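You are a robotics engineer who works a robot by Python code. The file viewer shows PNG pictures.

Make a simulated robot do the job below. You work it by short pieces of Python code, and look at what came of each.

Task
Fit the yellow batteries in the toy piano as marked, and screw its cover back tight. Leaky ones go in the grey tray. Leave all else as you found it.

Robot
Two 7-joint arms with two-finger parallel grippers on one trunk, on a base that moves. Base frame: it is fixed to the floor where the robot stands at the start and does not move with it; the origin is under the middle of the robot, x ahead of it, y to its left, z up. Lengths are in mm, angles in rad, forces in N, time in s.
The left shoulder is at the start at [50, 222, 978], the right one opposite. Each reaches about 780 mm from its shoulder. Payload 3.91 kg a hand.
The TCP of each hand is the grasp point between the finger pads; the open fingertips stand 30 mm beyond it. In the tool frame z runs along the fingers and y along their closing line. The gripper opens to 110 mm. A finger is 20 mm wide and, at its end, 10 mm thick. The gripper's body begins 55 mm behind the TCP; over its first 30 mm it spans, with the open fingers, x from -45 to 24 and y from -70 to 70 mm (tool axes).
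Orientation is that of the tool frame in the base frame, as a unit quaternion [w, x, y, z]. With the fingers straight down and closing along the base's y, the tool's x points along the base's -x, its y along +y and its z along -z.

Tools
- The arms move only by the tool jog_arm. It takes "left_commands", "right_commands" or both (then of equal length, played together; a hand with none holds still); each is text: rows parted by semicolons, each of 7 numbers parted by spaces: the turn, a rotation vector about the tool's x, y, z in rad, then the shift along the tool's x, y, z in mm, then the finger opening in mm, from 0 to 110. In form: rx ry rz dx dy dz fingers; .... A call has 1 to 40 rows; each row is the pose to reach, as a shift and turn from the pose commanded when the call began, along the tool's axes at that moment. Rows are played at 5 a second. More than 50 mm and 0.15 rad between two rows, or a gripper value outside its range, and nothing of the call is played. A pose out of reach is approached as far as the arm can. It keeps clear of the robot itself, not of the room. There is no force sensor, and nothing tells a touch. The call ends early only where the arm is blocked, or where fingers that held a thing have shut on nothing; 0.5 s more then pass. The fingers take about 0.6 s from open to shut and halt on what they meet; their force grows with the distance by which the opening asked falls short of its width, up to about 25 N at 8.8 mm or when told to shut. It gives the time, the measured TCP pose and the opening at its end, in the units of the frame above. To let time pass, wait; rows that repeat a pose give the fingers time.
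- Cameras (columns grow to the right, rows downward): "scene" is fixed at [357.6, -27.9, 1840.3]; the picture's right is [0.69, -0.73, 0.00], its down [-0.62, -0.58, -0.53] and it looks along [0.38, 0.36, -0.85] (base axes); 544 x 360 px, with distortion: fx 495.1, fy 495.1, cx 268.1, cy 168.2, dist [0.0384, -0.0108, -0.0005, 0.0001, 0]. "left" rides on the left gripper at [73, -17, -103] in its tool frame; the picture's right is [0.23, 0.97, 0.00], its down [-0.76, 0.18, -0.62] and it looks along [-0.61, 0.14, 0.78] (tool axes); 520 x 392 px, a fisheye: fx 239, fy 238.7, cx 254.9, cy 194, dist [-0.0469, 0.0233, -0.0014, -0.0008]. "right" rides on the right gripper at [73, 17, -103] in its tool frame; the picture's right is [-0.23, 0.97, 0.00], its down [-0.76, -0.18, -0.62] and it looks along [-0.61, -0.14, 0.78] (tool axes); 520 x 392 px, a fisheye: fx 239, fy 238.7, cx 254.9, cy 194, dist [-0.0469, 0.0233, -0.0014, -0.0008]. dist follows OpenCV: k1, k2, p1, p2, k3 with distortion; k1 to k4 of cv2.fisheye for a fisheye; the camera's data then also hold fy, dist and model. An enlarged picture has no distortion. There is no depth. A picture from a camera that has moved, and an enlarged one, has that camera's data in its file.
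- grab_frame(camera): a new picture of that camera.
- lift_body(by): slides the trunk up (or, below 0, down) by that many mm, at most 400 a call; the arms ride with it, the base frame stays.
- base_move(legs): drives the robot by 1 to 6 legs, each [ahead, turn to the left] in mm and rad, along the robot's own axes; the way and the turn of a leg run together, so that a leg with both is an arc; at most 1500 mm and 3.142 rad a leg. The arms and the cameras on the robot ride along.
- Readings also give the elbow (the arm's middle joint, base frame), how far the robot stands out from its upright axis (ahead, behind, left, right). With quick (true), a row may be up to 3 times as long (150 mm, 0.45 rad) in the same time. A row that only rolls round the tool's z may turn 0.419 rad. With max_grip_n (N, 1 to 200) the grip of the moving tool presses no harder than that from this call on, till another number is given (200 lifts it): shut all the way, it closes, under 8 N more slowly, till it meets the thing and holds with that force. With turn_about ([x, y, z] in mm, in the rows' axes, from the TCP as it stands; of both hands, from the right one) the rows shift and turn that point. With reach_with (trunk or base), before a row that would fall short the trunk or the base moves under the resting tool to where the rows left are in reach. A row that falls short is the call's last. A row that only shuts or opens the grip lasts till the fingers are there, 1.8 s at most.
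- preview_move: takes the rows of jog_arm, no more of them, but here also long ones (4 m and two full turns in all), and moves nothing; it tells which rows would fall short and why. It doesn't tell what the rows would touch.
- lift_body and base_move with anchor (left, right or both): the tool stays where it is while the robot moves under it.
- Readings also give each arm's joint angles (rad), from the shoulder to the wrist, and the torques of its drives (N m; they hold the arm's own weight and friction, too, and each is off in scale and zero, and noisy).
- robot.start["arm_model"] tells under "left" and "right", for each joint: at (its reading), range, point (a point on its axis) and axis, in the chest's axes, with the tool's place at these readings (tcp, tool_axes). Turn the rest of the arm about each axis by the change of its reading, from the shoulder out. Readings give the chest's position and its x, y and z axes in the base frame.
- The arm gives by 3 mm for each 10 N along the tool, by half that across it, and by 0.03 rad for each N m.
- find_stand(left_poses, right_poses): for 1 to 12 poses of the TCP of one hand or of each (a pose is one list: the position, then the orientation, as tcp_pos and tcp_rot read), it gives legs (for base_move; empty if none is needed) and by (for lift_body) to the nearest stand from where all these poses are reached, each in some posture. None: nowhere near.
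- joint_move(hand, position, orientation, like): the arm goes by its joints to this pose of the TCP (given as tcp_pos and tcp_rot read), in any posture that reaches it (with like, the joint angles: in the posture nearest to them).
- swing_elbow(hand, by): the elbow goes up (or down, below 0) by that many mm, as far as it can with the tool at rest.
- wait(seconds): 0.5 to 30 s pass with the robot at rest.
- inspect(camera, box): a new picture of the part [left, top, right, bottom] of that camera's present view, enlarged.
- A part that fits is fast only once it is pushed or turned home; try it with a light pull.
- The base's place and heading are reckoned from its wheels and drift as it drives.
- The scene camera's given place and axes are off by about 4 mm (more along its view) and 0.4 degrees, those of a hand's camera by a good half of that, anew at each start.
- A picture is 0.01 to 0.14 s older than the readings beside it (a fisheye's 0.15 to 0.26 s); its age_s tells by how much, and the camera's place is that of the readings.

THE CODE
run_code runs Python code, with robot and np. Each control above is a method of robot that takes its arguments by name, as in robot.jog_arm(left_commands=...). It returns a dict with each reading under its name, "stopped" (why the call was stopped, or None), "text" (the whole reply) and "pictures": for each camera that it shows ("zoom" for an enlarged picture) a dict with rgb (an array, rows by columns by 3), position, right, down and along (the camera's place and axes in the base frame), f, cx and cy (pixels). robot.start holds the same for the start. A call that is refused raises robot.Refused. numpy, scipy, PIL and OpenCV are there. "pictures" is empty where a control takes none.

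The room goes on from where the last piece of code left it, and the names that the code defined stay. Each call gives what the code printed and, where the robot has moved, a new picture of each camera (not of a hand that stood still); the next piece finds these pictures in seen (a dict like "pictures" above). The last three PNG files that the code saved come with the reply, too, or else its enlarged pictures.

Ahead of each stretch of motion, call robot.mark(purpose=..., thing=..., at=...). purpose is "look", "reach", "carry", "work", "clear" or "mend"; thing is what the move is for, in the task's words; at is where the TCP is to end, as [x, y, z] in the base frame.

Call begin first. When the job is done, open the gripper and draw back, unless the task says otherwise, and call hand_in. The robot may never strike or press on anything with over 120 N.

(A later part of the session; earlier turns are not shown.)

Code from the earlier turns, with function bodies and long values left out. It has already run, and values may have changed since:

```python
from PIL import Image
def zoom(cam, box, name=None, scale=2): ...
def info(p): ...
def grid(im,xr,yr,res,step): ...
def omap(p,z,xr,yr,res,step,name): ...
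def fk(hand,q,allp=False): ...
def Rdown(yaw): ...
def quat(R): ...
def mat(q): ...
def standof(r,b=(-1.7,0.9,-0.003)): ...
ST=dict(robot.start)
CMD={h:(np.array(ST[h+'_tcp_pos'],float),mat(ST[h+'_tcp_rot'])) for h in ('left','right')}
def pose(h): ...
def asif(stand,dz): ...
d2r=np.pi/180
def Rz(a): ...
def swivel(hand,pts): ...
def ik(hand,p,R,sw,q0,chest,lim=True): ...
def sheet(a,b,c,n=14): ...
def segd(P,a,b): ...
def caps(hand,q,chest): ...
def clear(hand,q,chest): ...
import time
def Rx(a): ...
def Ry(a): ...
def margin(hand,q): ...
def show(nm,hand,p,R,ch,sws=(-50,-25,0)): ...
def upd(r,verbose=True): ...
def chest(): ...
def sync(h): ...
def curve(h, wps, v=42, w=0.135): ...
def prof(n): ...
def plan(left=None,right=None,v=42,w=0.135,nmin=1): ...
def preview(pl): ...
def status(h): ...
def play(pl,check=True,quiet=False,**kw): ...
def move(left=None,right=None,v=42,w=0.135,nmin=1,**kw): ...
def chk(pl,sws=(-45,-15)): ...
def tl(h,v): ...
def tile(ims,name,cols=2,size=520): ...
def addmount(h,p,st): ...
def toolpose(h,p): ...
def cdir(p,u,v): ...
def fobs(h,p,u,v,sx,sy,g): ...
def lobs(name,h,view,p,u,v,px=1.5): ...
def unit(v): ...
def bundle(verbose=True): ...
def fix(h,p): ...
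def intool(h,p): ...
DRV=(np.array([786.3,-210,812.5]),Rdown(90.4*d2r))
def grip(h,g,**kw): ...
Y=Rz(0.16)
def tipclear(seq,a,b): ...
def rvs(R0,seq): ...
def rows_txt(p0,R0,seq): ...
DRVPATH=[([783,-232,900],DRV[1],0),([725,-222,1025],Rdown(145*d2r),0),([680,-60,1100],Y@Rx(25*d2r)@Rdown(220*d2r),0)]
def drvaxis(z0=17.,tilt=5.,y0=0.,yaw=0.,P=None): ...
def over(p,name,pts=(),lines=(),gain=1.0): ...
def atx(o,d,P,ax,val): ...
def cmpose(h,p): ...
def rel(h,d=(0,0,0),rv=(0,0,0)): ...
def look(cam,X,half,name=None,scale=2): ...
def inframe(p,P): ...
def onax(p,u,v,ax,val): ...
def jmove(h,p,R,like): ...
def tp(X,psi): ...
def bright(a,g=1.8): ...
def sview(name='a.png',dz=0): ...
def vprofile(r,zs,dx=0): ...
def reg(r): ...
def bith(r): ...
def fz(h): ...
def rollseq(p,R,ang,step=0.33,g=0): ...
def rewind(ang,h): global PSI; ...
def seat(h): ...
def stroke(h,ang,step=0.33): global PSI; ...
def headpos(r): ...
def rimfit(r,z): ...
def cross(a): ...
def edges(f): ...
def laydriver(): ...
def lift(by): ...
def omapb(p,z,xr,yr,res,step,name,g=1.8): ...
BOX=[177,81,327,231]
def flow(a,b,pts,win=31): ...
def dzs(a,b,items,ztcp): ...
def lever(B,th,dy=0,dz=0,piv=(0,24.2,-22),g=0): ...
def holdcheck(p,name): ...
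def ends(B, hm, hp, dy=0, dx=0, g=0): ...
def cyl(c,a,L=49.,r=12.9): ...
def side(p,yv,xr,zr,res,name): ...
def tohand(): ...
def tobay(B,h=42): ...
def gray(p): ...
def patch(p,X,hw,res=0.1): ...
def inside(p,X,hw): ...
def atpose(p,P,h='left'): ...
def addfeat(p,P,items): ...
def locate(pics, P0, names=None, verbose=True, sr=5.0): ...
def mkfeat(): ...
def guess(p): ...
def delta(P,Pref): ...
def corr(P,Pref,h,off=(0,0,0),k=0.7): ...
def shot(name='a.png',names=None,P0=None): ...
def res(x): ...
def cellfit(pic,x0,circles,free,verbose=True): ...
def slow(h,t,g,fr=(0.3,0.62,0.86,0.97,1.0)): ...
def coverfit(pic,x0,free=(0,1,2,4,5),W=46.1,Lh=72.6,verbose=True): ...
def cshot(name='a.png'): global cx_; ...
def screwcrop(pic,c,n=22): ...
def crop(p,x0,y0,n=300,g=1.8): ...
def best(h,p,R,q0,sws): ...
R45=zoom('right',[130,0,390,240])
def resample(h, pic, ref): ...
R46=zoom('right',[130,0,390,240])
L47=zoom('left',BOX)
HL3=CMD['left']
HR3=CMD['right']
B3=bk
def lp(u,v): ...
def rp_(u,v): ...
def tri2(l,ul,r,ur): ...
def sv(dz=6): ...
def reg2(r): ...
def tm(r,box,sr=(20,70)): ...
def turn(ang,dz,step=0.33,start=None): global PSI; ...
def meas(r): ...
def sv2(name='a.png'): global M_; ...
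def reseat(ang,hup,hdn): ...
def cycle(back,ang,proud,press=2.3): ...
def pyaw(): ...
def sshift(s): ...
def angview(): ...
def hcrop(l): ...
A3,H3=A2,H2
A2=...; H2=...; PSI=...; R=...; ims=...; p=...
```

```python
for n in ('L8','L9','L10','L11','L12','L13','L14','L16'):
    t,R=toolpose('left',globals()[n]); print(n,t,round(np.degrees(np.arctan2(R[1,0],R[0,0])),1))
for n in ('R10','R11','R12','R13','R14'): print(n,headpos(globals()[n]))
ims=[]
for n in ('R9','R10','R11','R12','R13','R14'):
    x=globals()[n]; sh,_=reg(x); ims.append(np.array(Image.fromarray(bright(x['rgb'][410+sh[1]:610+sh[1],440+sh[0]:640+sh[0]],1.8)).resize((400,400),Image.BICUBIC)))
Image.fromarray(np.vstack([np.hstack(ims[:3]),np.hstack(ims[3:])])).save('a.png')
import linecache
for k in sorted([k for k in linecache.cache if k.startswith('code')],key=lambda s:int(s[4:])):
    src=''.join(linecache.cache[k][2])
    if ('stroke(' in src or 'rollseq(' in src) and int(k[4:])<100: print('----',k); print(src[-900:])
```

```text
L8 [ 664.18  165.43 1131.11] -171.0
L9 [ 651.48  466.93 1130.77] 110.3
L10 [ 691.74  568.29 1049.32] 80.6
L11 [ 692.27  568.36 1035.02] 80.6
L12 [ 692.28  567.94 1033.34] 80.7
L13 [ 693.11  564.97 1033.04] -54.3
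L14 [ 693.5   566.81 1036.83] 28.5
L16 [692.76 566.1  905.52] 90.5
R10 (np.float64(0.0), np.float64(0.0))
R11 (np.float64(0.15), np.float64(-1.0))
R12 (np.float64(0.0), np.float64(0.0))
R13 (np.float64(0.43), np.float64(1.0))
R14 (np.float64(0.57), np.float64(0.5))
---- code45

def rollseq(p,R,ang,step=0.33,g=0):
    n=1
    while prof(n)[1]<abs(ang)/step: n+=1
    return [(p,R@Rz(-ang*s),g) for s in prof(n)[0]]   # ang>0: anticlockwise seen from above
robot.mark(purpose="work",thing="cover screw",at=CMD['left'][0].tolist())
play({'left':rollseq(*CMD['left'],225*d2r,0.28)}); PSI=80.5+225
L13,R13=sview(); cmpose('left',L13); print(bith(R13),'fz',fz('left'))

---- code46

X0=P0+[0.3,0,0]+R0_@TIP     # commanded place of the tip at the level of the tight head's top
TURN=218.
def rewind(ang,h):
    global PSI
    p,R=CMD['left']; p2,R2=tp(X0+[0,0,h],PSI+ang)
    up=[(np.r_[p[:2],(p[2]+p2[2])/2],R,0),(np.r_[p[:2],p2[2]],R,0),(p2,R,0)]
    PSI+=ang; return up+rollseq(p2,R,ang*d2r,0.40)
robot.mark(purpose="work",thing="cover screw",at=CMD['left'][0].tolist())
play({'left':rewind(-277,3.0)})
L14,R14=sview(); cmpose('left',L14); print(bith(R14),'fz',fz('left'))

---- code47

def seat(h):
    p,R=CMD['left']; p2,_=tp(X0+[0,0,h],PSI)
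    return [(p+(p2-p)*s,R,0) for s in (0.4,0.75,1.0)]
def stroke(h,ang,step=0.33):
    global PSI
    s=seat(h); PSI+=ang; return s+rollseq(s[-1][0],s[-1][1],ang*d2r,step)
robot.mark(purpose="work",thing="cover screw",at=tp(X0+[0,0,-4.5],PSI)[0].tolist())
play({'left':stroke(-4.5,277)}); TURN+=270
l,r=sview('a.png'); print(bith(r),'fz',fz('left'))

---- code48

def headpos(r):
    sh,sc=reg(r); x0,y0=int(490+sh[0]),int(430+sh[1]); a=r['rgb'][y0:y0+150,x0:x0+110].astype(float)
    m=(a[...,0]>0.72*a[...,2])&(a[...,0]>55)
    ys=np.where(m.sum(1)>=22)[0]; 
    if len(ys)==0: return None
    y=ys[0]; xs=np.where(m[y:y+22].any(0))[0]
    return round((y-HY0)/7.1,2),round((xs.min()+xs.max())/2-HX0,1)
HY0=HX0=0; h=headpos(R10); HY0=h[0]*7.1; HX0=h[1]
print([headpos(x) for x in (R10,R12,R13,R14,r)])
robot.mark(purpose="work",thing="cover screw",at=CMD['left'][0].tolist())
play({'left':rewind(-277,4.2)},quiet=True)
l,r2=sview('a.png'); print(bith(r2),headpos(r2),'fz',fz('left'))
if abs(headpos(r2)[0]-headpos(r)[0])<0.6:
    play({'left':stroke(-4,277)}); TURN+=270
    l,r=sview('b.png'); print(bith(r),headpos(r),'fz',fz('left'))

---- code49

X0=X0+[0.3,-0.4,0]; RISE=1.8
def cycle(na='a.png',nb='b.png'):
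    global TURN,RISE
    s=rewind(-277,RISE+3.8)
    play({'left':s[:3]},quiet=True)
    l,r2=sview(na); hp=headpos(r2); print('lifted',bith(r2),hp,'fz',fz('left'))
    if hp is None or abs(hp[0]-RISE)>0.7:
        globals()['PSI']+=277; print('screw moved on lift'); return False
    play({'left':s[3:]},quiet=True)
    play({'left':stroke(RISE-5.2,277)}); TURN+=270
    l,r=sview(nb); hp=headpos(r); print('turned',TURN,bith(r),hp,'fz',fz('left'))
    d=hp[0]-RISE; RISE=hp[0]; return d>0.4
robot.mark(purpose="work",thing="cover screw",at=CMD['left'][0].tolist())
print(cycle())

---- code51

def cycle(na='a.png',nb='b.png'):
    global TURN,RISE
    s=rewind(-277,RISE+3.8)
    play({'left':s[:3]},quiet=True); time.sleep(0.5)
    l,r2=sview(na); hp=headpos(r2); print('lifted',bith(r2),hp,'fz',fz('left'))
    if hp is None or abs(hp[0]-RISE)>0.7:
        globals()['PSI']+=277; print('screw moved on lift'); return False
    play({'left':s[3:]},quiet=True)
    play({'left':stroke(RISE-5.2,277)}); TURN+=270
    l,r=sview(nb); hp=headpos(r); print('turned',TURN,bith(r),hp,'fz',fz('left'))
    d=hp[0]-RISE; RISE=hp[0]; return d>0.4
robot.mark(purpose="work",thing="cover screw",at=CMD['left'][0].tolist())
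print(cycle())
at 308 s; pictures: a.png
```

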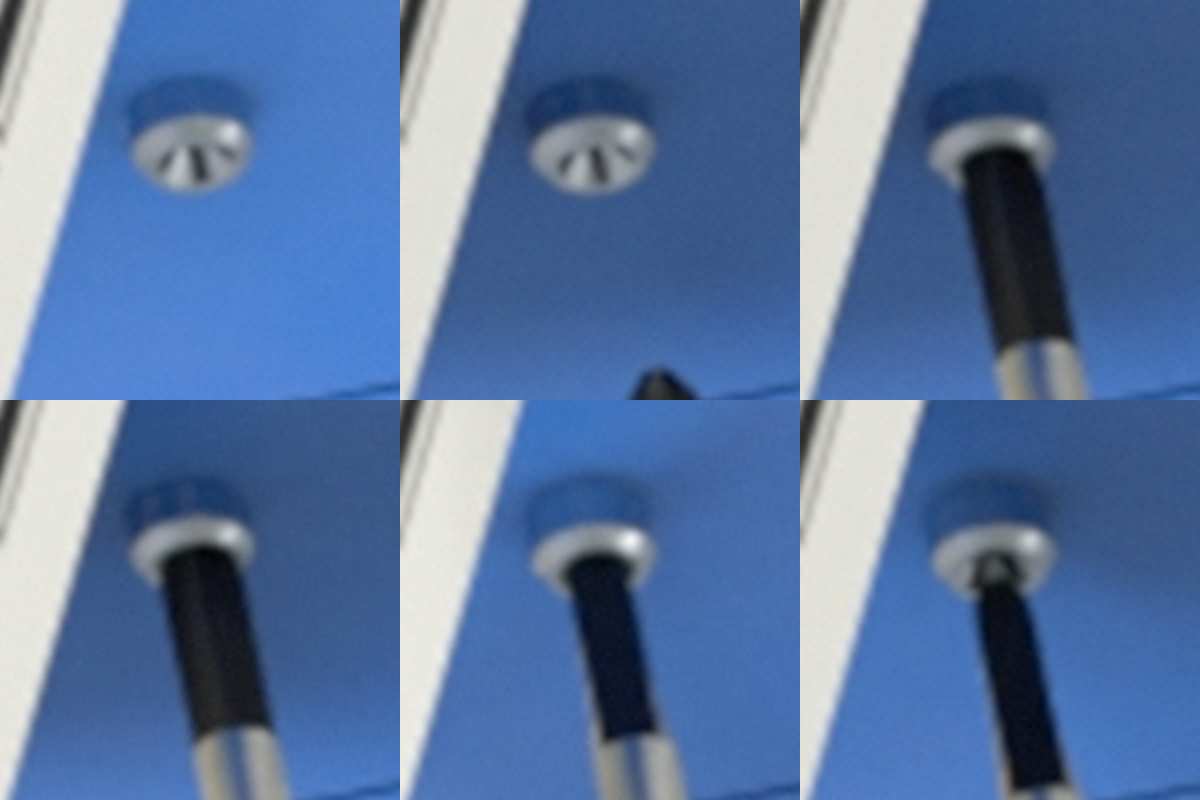

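```python
p,R=CMD['left']; R2=R@Rz(-3*d2r); PSI+=3
robot.mark(purpose="clear",thing="cover screw",at=(p+[0,0,30]).tolist())
up=[(p+[0.3,0,1.5],R2,0),(p+[0.6,0,5],R2,0),(p+[0.8,0,10],R2,0),(p+[0.8,0,18],R2,0),(p+[0.8,0,26],R2,0),(p+[0.8,0,30],R2,0)]
play({'left':up}); time.sleep(0.4)
l,r=sview('a.png',3)
Wf=zoom('left',[150,20,360,190]); over(Wf,'b.png',gain=1.5)
p,R=CMD['left']
plB=plan(left=[(p+[-6,-12,28],Rdown(25*d2r),0),(np.array([655,470,1125.]),Rdown(75*d2r),0),(np.array([640,300,1160.]),Y@Rx(-12*d2r)@Rdown(155*d2r),0),(HL3[0],HL3[1],0)])
plB['left']+=[plB['left'][-1]]
chk(plB,(20,)); print(tipclear(plB['left'],[0,0,0],[0,0,192]))
```

```text
left t 309.4 p [ 694.7  566.1 1055.4] err [ 0.33 -0.14 -1.8 ] rot err mrad [0.  0.  0.1] grip 28.9 q [-0.75  2.    0.96  1.61  1.89 -1.72 -2.67] sw 6 tq [8.68, 7.06, 5.94, -1.35, 0.08, 0.0, 0.06] chest z 1103.2
left rows 27 sw 20 clear (100, 'fing', 'card', 25) margin (0.1, 2, 25)
every row is in reach
(43, 25)
at 309 s; pictures: scene, left, a.png, b.png
```

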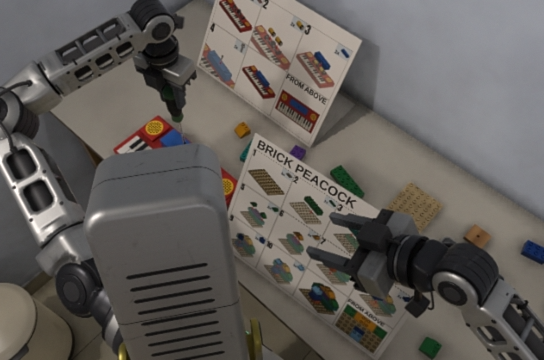

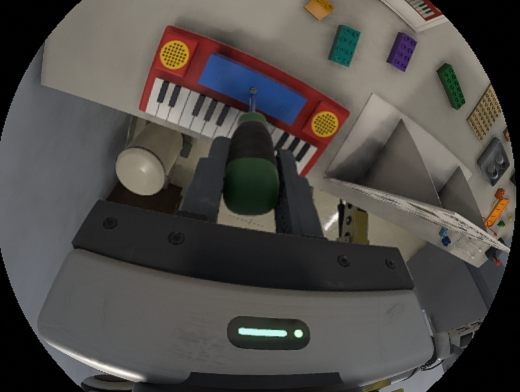

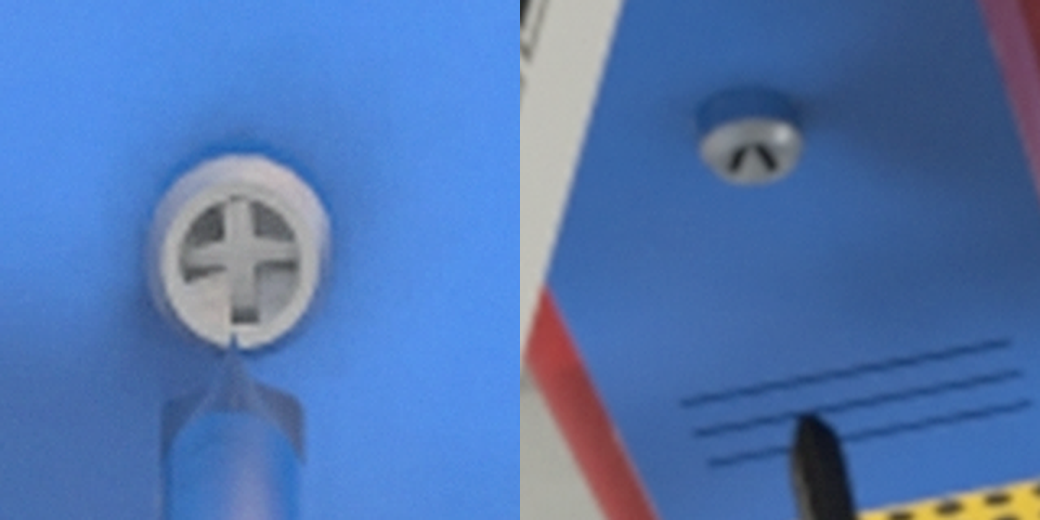

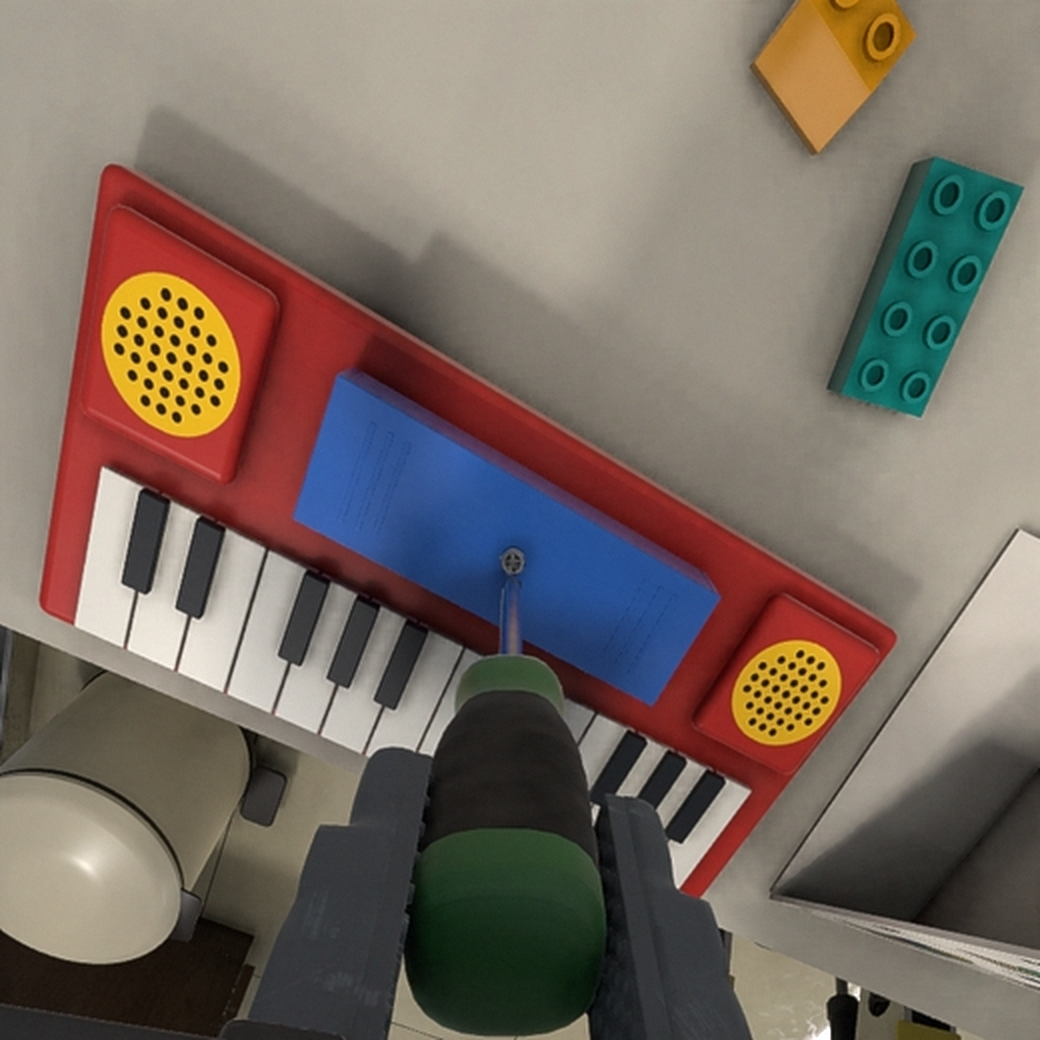

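```python
pr=plan(right=[(B3[0],B3[1],56)],nmin=8)['right']; n=len(plB['left'])
plB['right']=([(CMD['right'][0],CMD['right'][1],56)]*12+pr+[pr[-1]]*n)[:n]
robot.mark(purpose="carry",thing="screwdriver",at=HL3[0].tolist())
play(plB)
robot.mark(purpose="reach",thing="screwdriver",at=HR3[0].tolist())
p,R=CMD['right']
play({'right':[(p+(HR3[0]-p)*s,R,g) for s,g in ((0.2,56),(0.55,54),(0.85,50),(0.98,48),(1,48))]})
time.sleep(0.4); R51=zoom('right',[130,0,390,240]); L51=zoom('left',BOX)
tile([bright(R46['rgb'],1.6),bright(R51['rgb'],1.6),bright(L47['rgb'],1.6),bright(L51['rgb'],1.6)],'a.png')
```

```text
left t 315.0 p [ 656.9  191.7 1129.3] err [-0.85 -1.2  -1.65] rot err mrad [ 0.4 -2.4 -1.6] grip 28.9 q [-0.72  2.49  1.29  1.99  2.46 -1.11  1.19] sw 25 tq [8.47, 0.37, 4.51, -3.13, 0.21, 0.59, 0.03] chest z 1103.6
right t 315.0 p [ 671.7  119.2 1117.6] err [-0.97 -0.64  0.34] rot err mrad [-0.6  0.1  0.3] grip 56.5 q [ 1.61  0.97 -1.18  2.2   2.16 -0.93 -0.34] sw -11 tq [8.11, -0.01, 4.86, -1.5, 0.3, 0.78, -0.18] chest z 1103.6
right t 316.4 p [ 665.5  154.6 1096.6] err [-1.5 -0.4  1.6] rot err mrad [-0.6  0.1  0.3] grip 47.2 q [ 1.63  0.86 -1.27  2.21  2.03 -0.83 -0.25] sw -8 tq [8.51, -0.29, 5.5, -1.23, 0.23, 0.73, -0.13] chest z 1103.3
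at 316 s; pictures: scene, right, left, a.png
```

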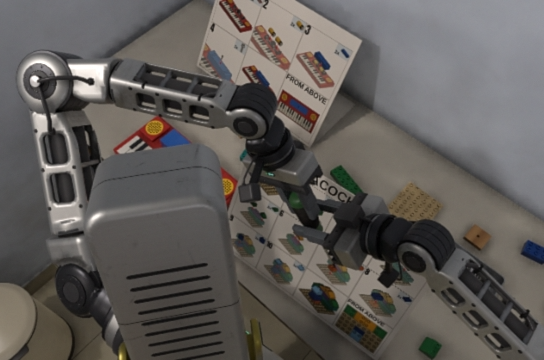

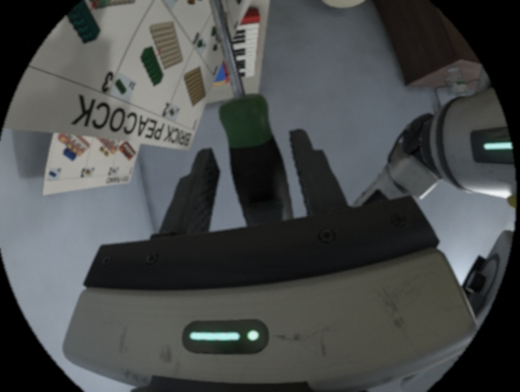

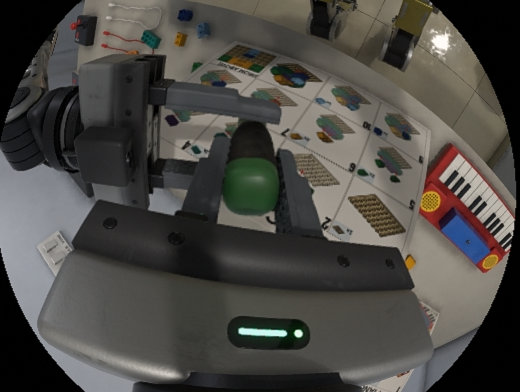

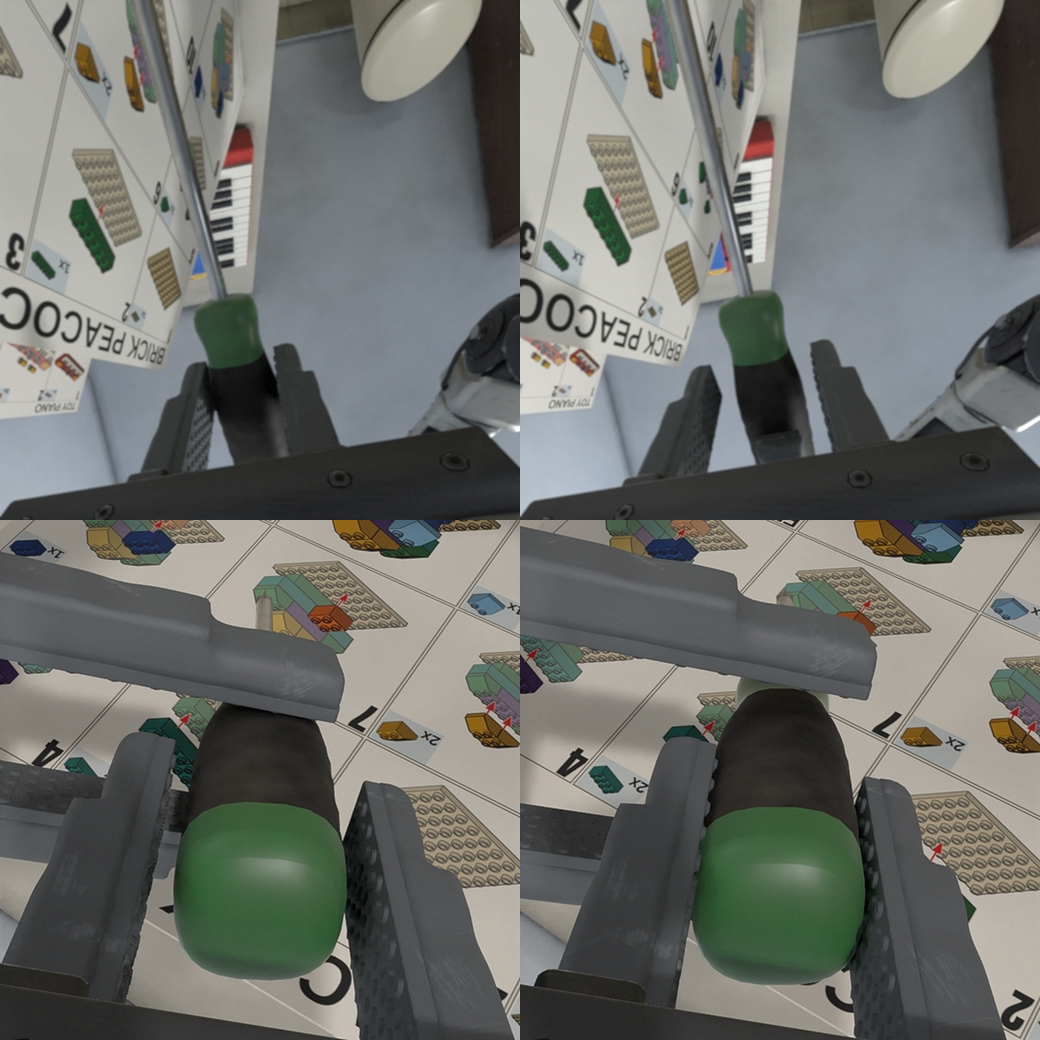

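```python
t=rel('right',(0,1.9,-1.0))
play({'right':[(t[0],t[1],40),(t[0],t[1],34),(t[0],t[1],0),(t[0],t[1],0)]},check=False)
if 29<ST['right_grip_width']<33.5:
    bkL=rel('left',(0,0,-75))
    robot.mark(purpose="clear",thing="screwdriver",at=bkL[0].tolist())
    grip('left',54,quiet=True)
    move(left=[(bkL[0],bkL[1],56)],v=30)
    time.sleep(0.4); R52=zoom('right',[130,0,390,240])
    tile([bright(R46['rgb'],1.6),bright(R52['rgb'],1.6)],'a.png')
```

```text
right t 317.4 p [ 663.8  154.2 1095.6] err [-1.46  0.34  0.07] rot err mrad [-0.5 -1.3  2.8] grip 32.2 q [ 1.63  0.86 -1.27  2.21  2.03 -0.83 -0.25] sw -8 tq [8.64, -0.43, 5.24, -2.09, 0.02, 0.88, -0.09] chest z 1103.3
left t 319.3 p [ 654.4  226.2 1196.5] err [ 1.88 -1.21 -0.83] rot err mrad [-1.3 -5.  -3.1] grip 53.9 q [-0.63  2.43  1.33  1.84  2.56 -1.33  1.11] sw 20 tq [7.82, 2.12, 4.21, -3.19, 0.21, 0.48, 0.07] chest z 1103.3
at 319 s; pictures: scene, right, left, a.png
```

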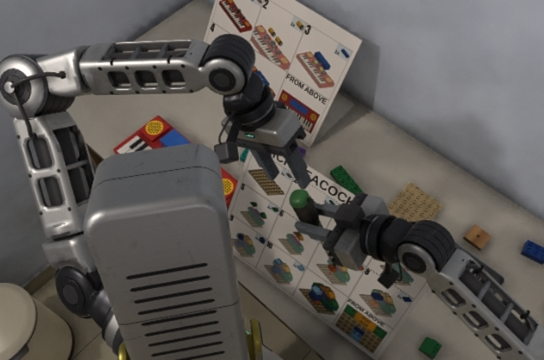

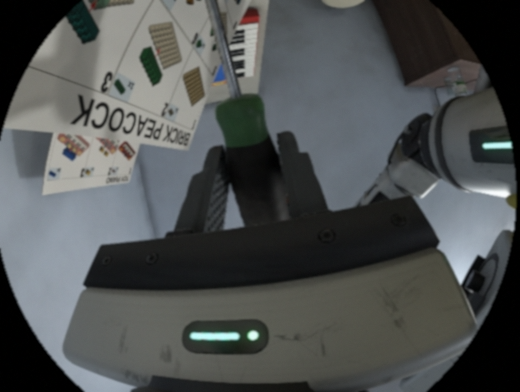

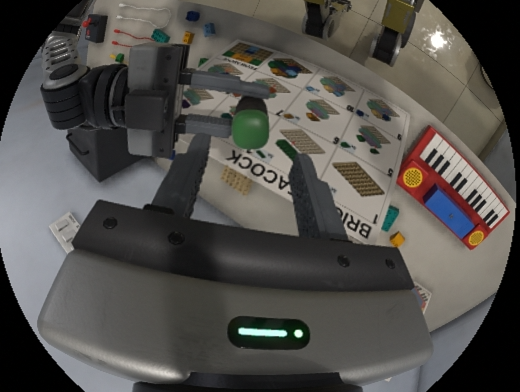

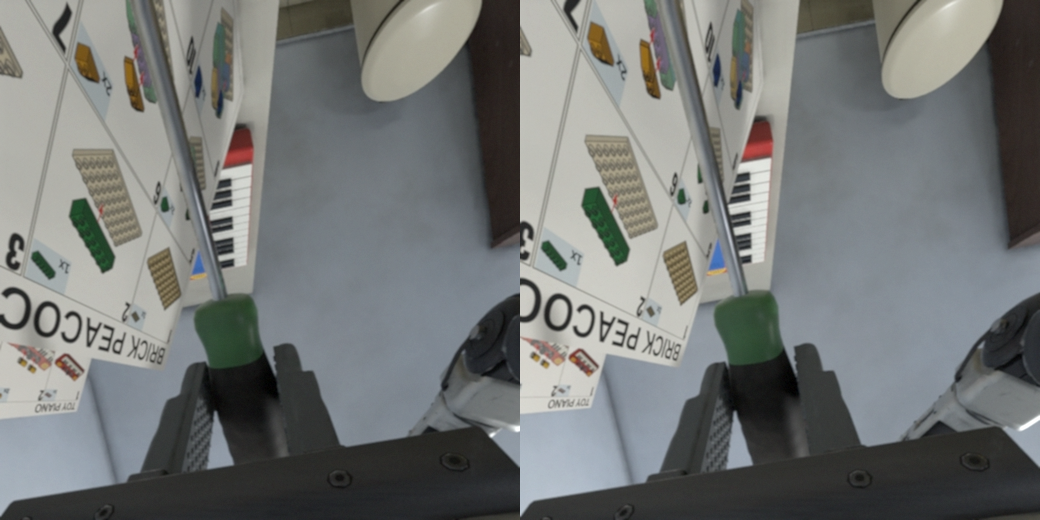

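```python
robot.mark(purpose="carry",thing="screwdriver",at=DRV[0].tolist())
pl=plan(right=[(np.array(x[0],float),x[1],0) for x in DRVPATH[::-1]]+[(DRV[0]+[0,-2,25],DRV[1],0)])
pl['right']+=[(DRV[0]+[0.5,0,h],DRV[1],0) for h in (15,8,3,0.3)]
print(tipclear(pl['right'],[-60,0,17],[150,0,17]))
play(pl)
robot.mark(purpose="clear",thing="screwdriver",at=(DRV[0]+[0,0,110]).tolist())
grip('right',52)
time.sleep(0.3); R53=zoom('right',[130,0,390,240]); tile([bright(R45['rgb'],1.6),bright(R53['rgb'],1.6)],'a.png')
```

```text
(41, 24)
right t 326.3 p [ 786.6 -209.7  812.3] err [-0.2  0.3 -0.5] rot err mrad [ 5.7 -2.8  1.5] grip 32.2 q [ 1.41  1.32 -1.72  1.83  1.45 -1.28  2.24] sw 9 tq [7.58, 0.98, 5.63, 0.68, 0.23, 0.15, -0.16] chest z 1105.2
right t 326.8 p [ 786.7 -209.5  812.2] err [-0.1  0.5 -0.6] rot err mrad [ 4.2 -1.4  1.5] grip 52.2 q [ 1.41  1.32 -1.72  1.83  1.45 -1.28  2.24] sw 9 tq [7.32, 1.37, 5.48, 0.52, 0.16, 0.02, -0.08] chest z 1105.1
at 327 s; pictures: scene, right, a.png
```

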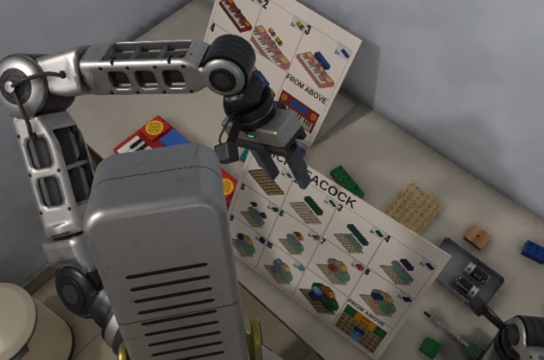

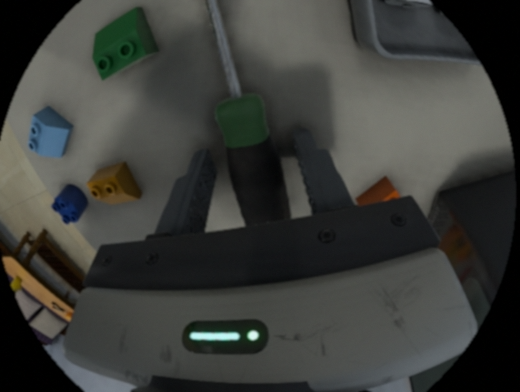

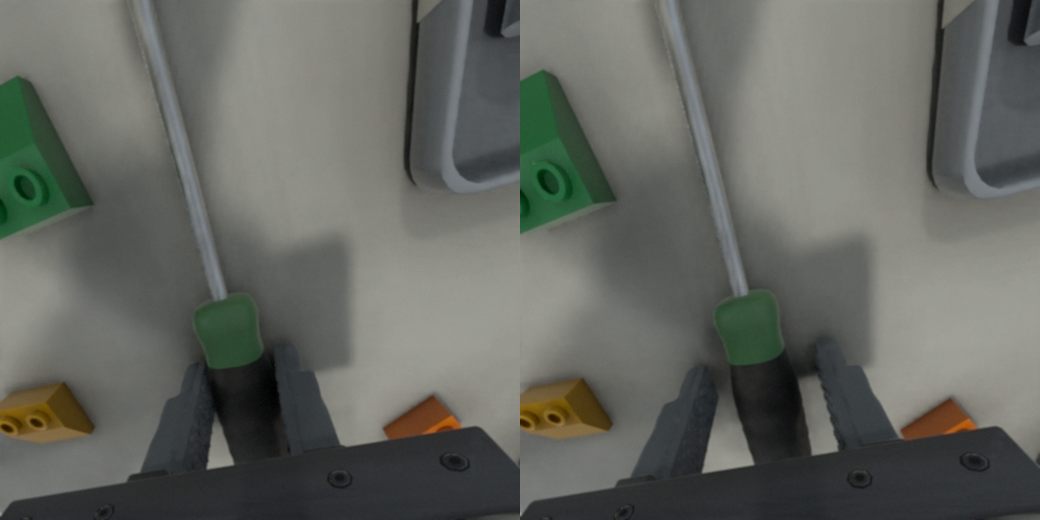

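```python
p,R=CMD['right']
pl=plan(right=[(p+[0,-2,50],R,60),(np.array([765,-222,985.]),Rdown(105*d2r),70)]); pl['right']+=[pl['right'][-1]]
robot.mark(purpose="clear",thing="screwdriver",at=[765,-222,985])
play(pl); time.sleep(0.5)
pz=zoom('left',[390,110,515,260]); tz=zoom('right',[200,20,420,220]); sz=zoom('scene',[380,190,544,360])
sc=robot.grab_frame(camera='scene')['pictures']['scene']['rgb']
tile([bright(pz['rgb'],1.4),bright(tz['rgb'],1.5),bright(sz['rgb'],1.4),bright(zoom('left',[100,0,260,130])['rgb'],1.4)],'a.png')
Image.fromarray(np.vstack([robot.start['pictures']['scene']['rgb'],sc])).resize((1088,1440),Image.LANCZOS).save('b.png')
```

```text
right t 328.8 p [ 763.9 -222.6  984.6] err [-1.1 -0.6 -0.4] rot err mrad [-2.4 -3.2  2. ] grip 70.6 q [ 1.67  1.43 -1.44  1.94  1.67 -1.78  1.98] sw -7 tq [5.99, -1.46, 5.15, -0.49, 0.06, 0.02, -0.06] chest z 1105.1
at 329 s; pictures: scene, right, a.png, b.png
```

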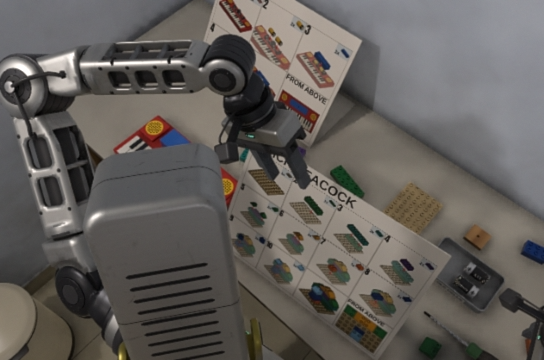

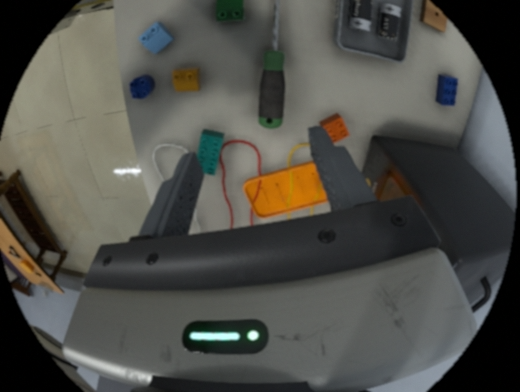

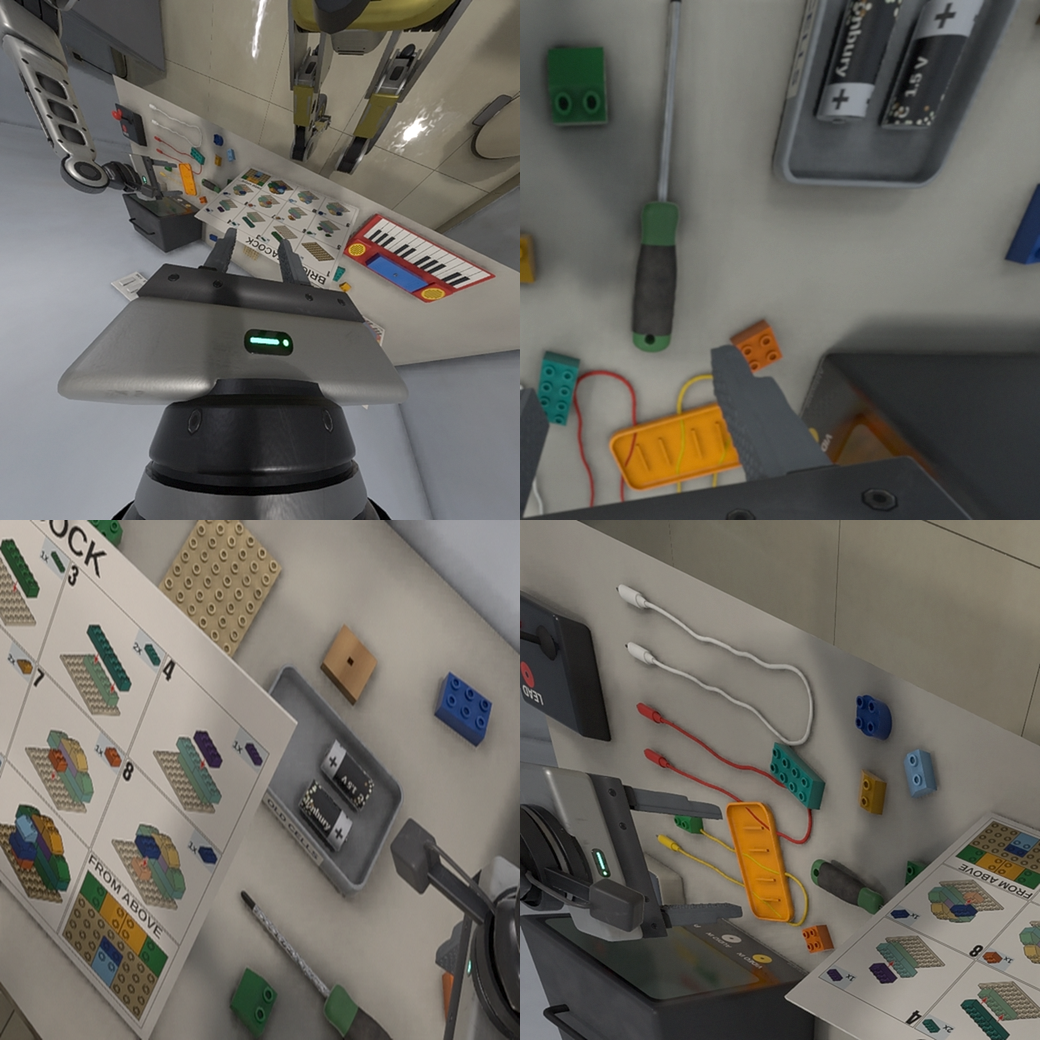

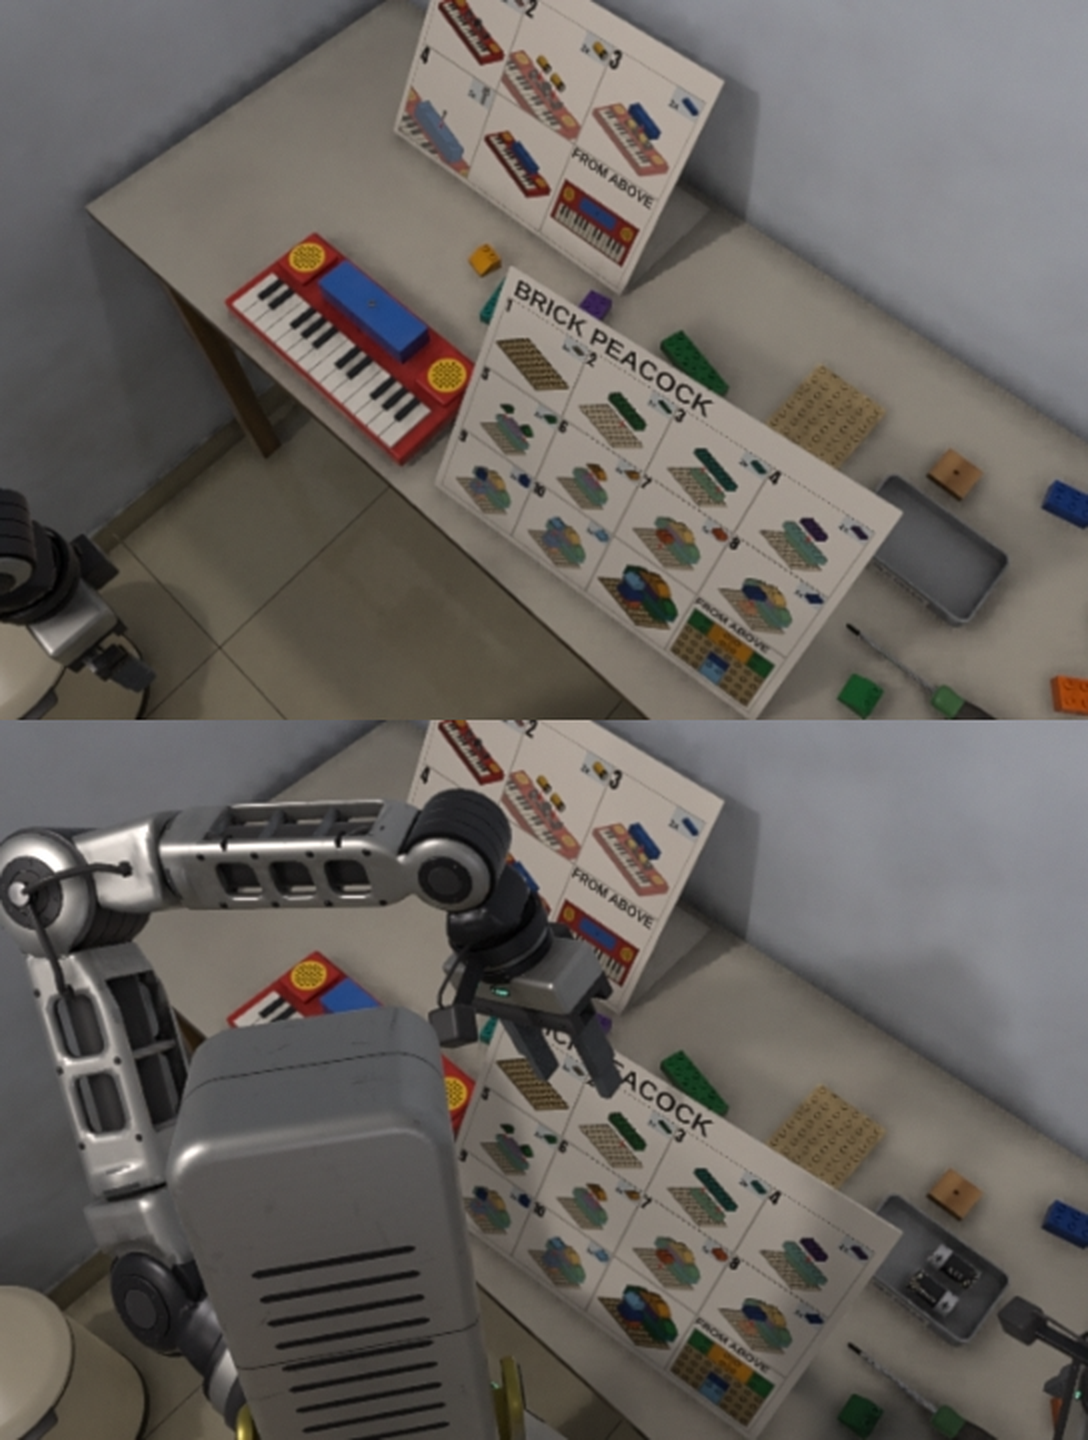

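Request:
hand_in()

```text
Handed in.
```

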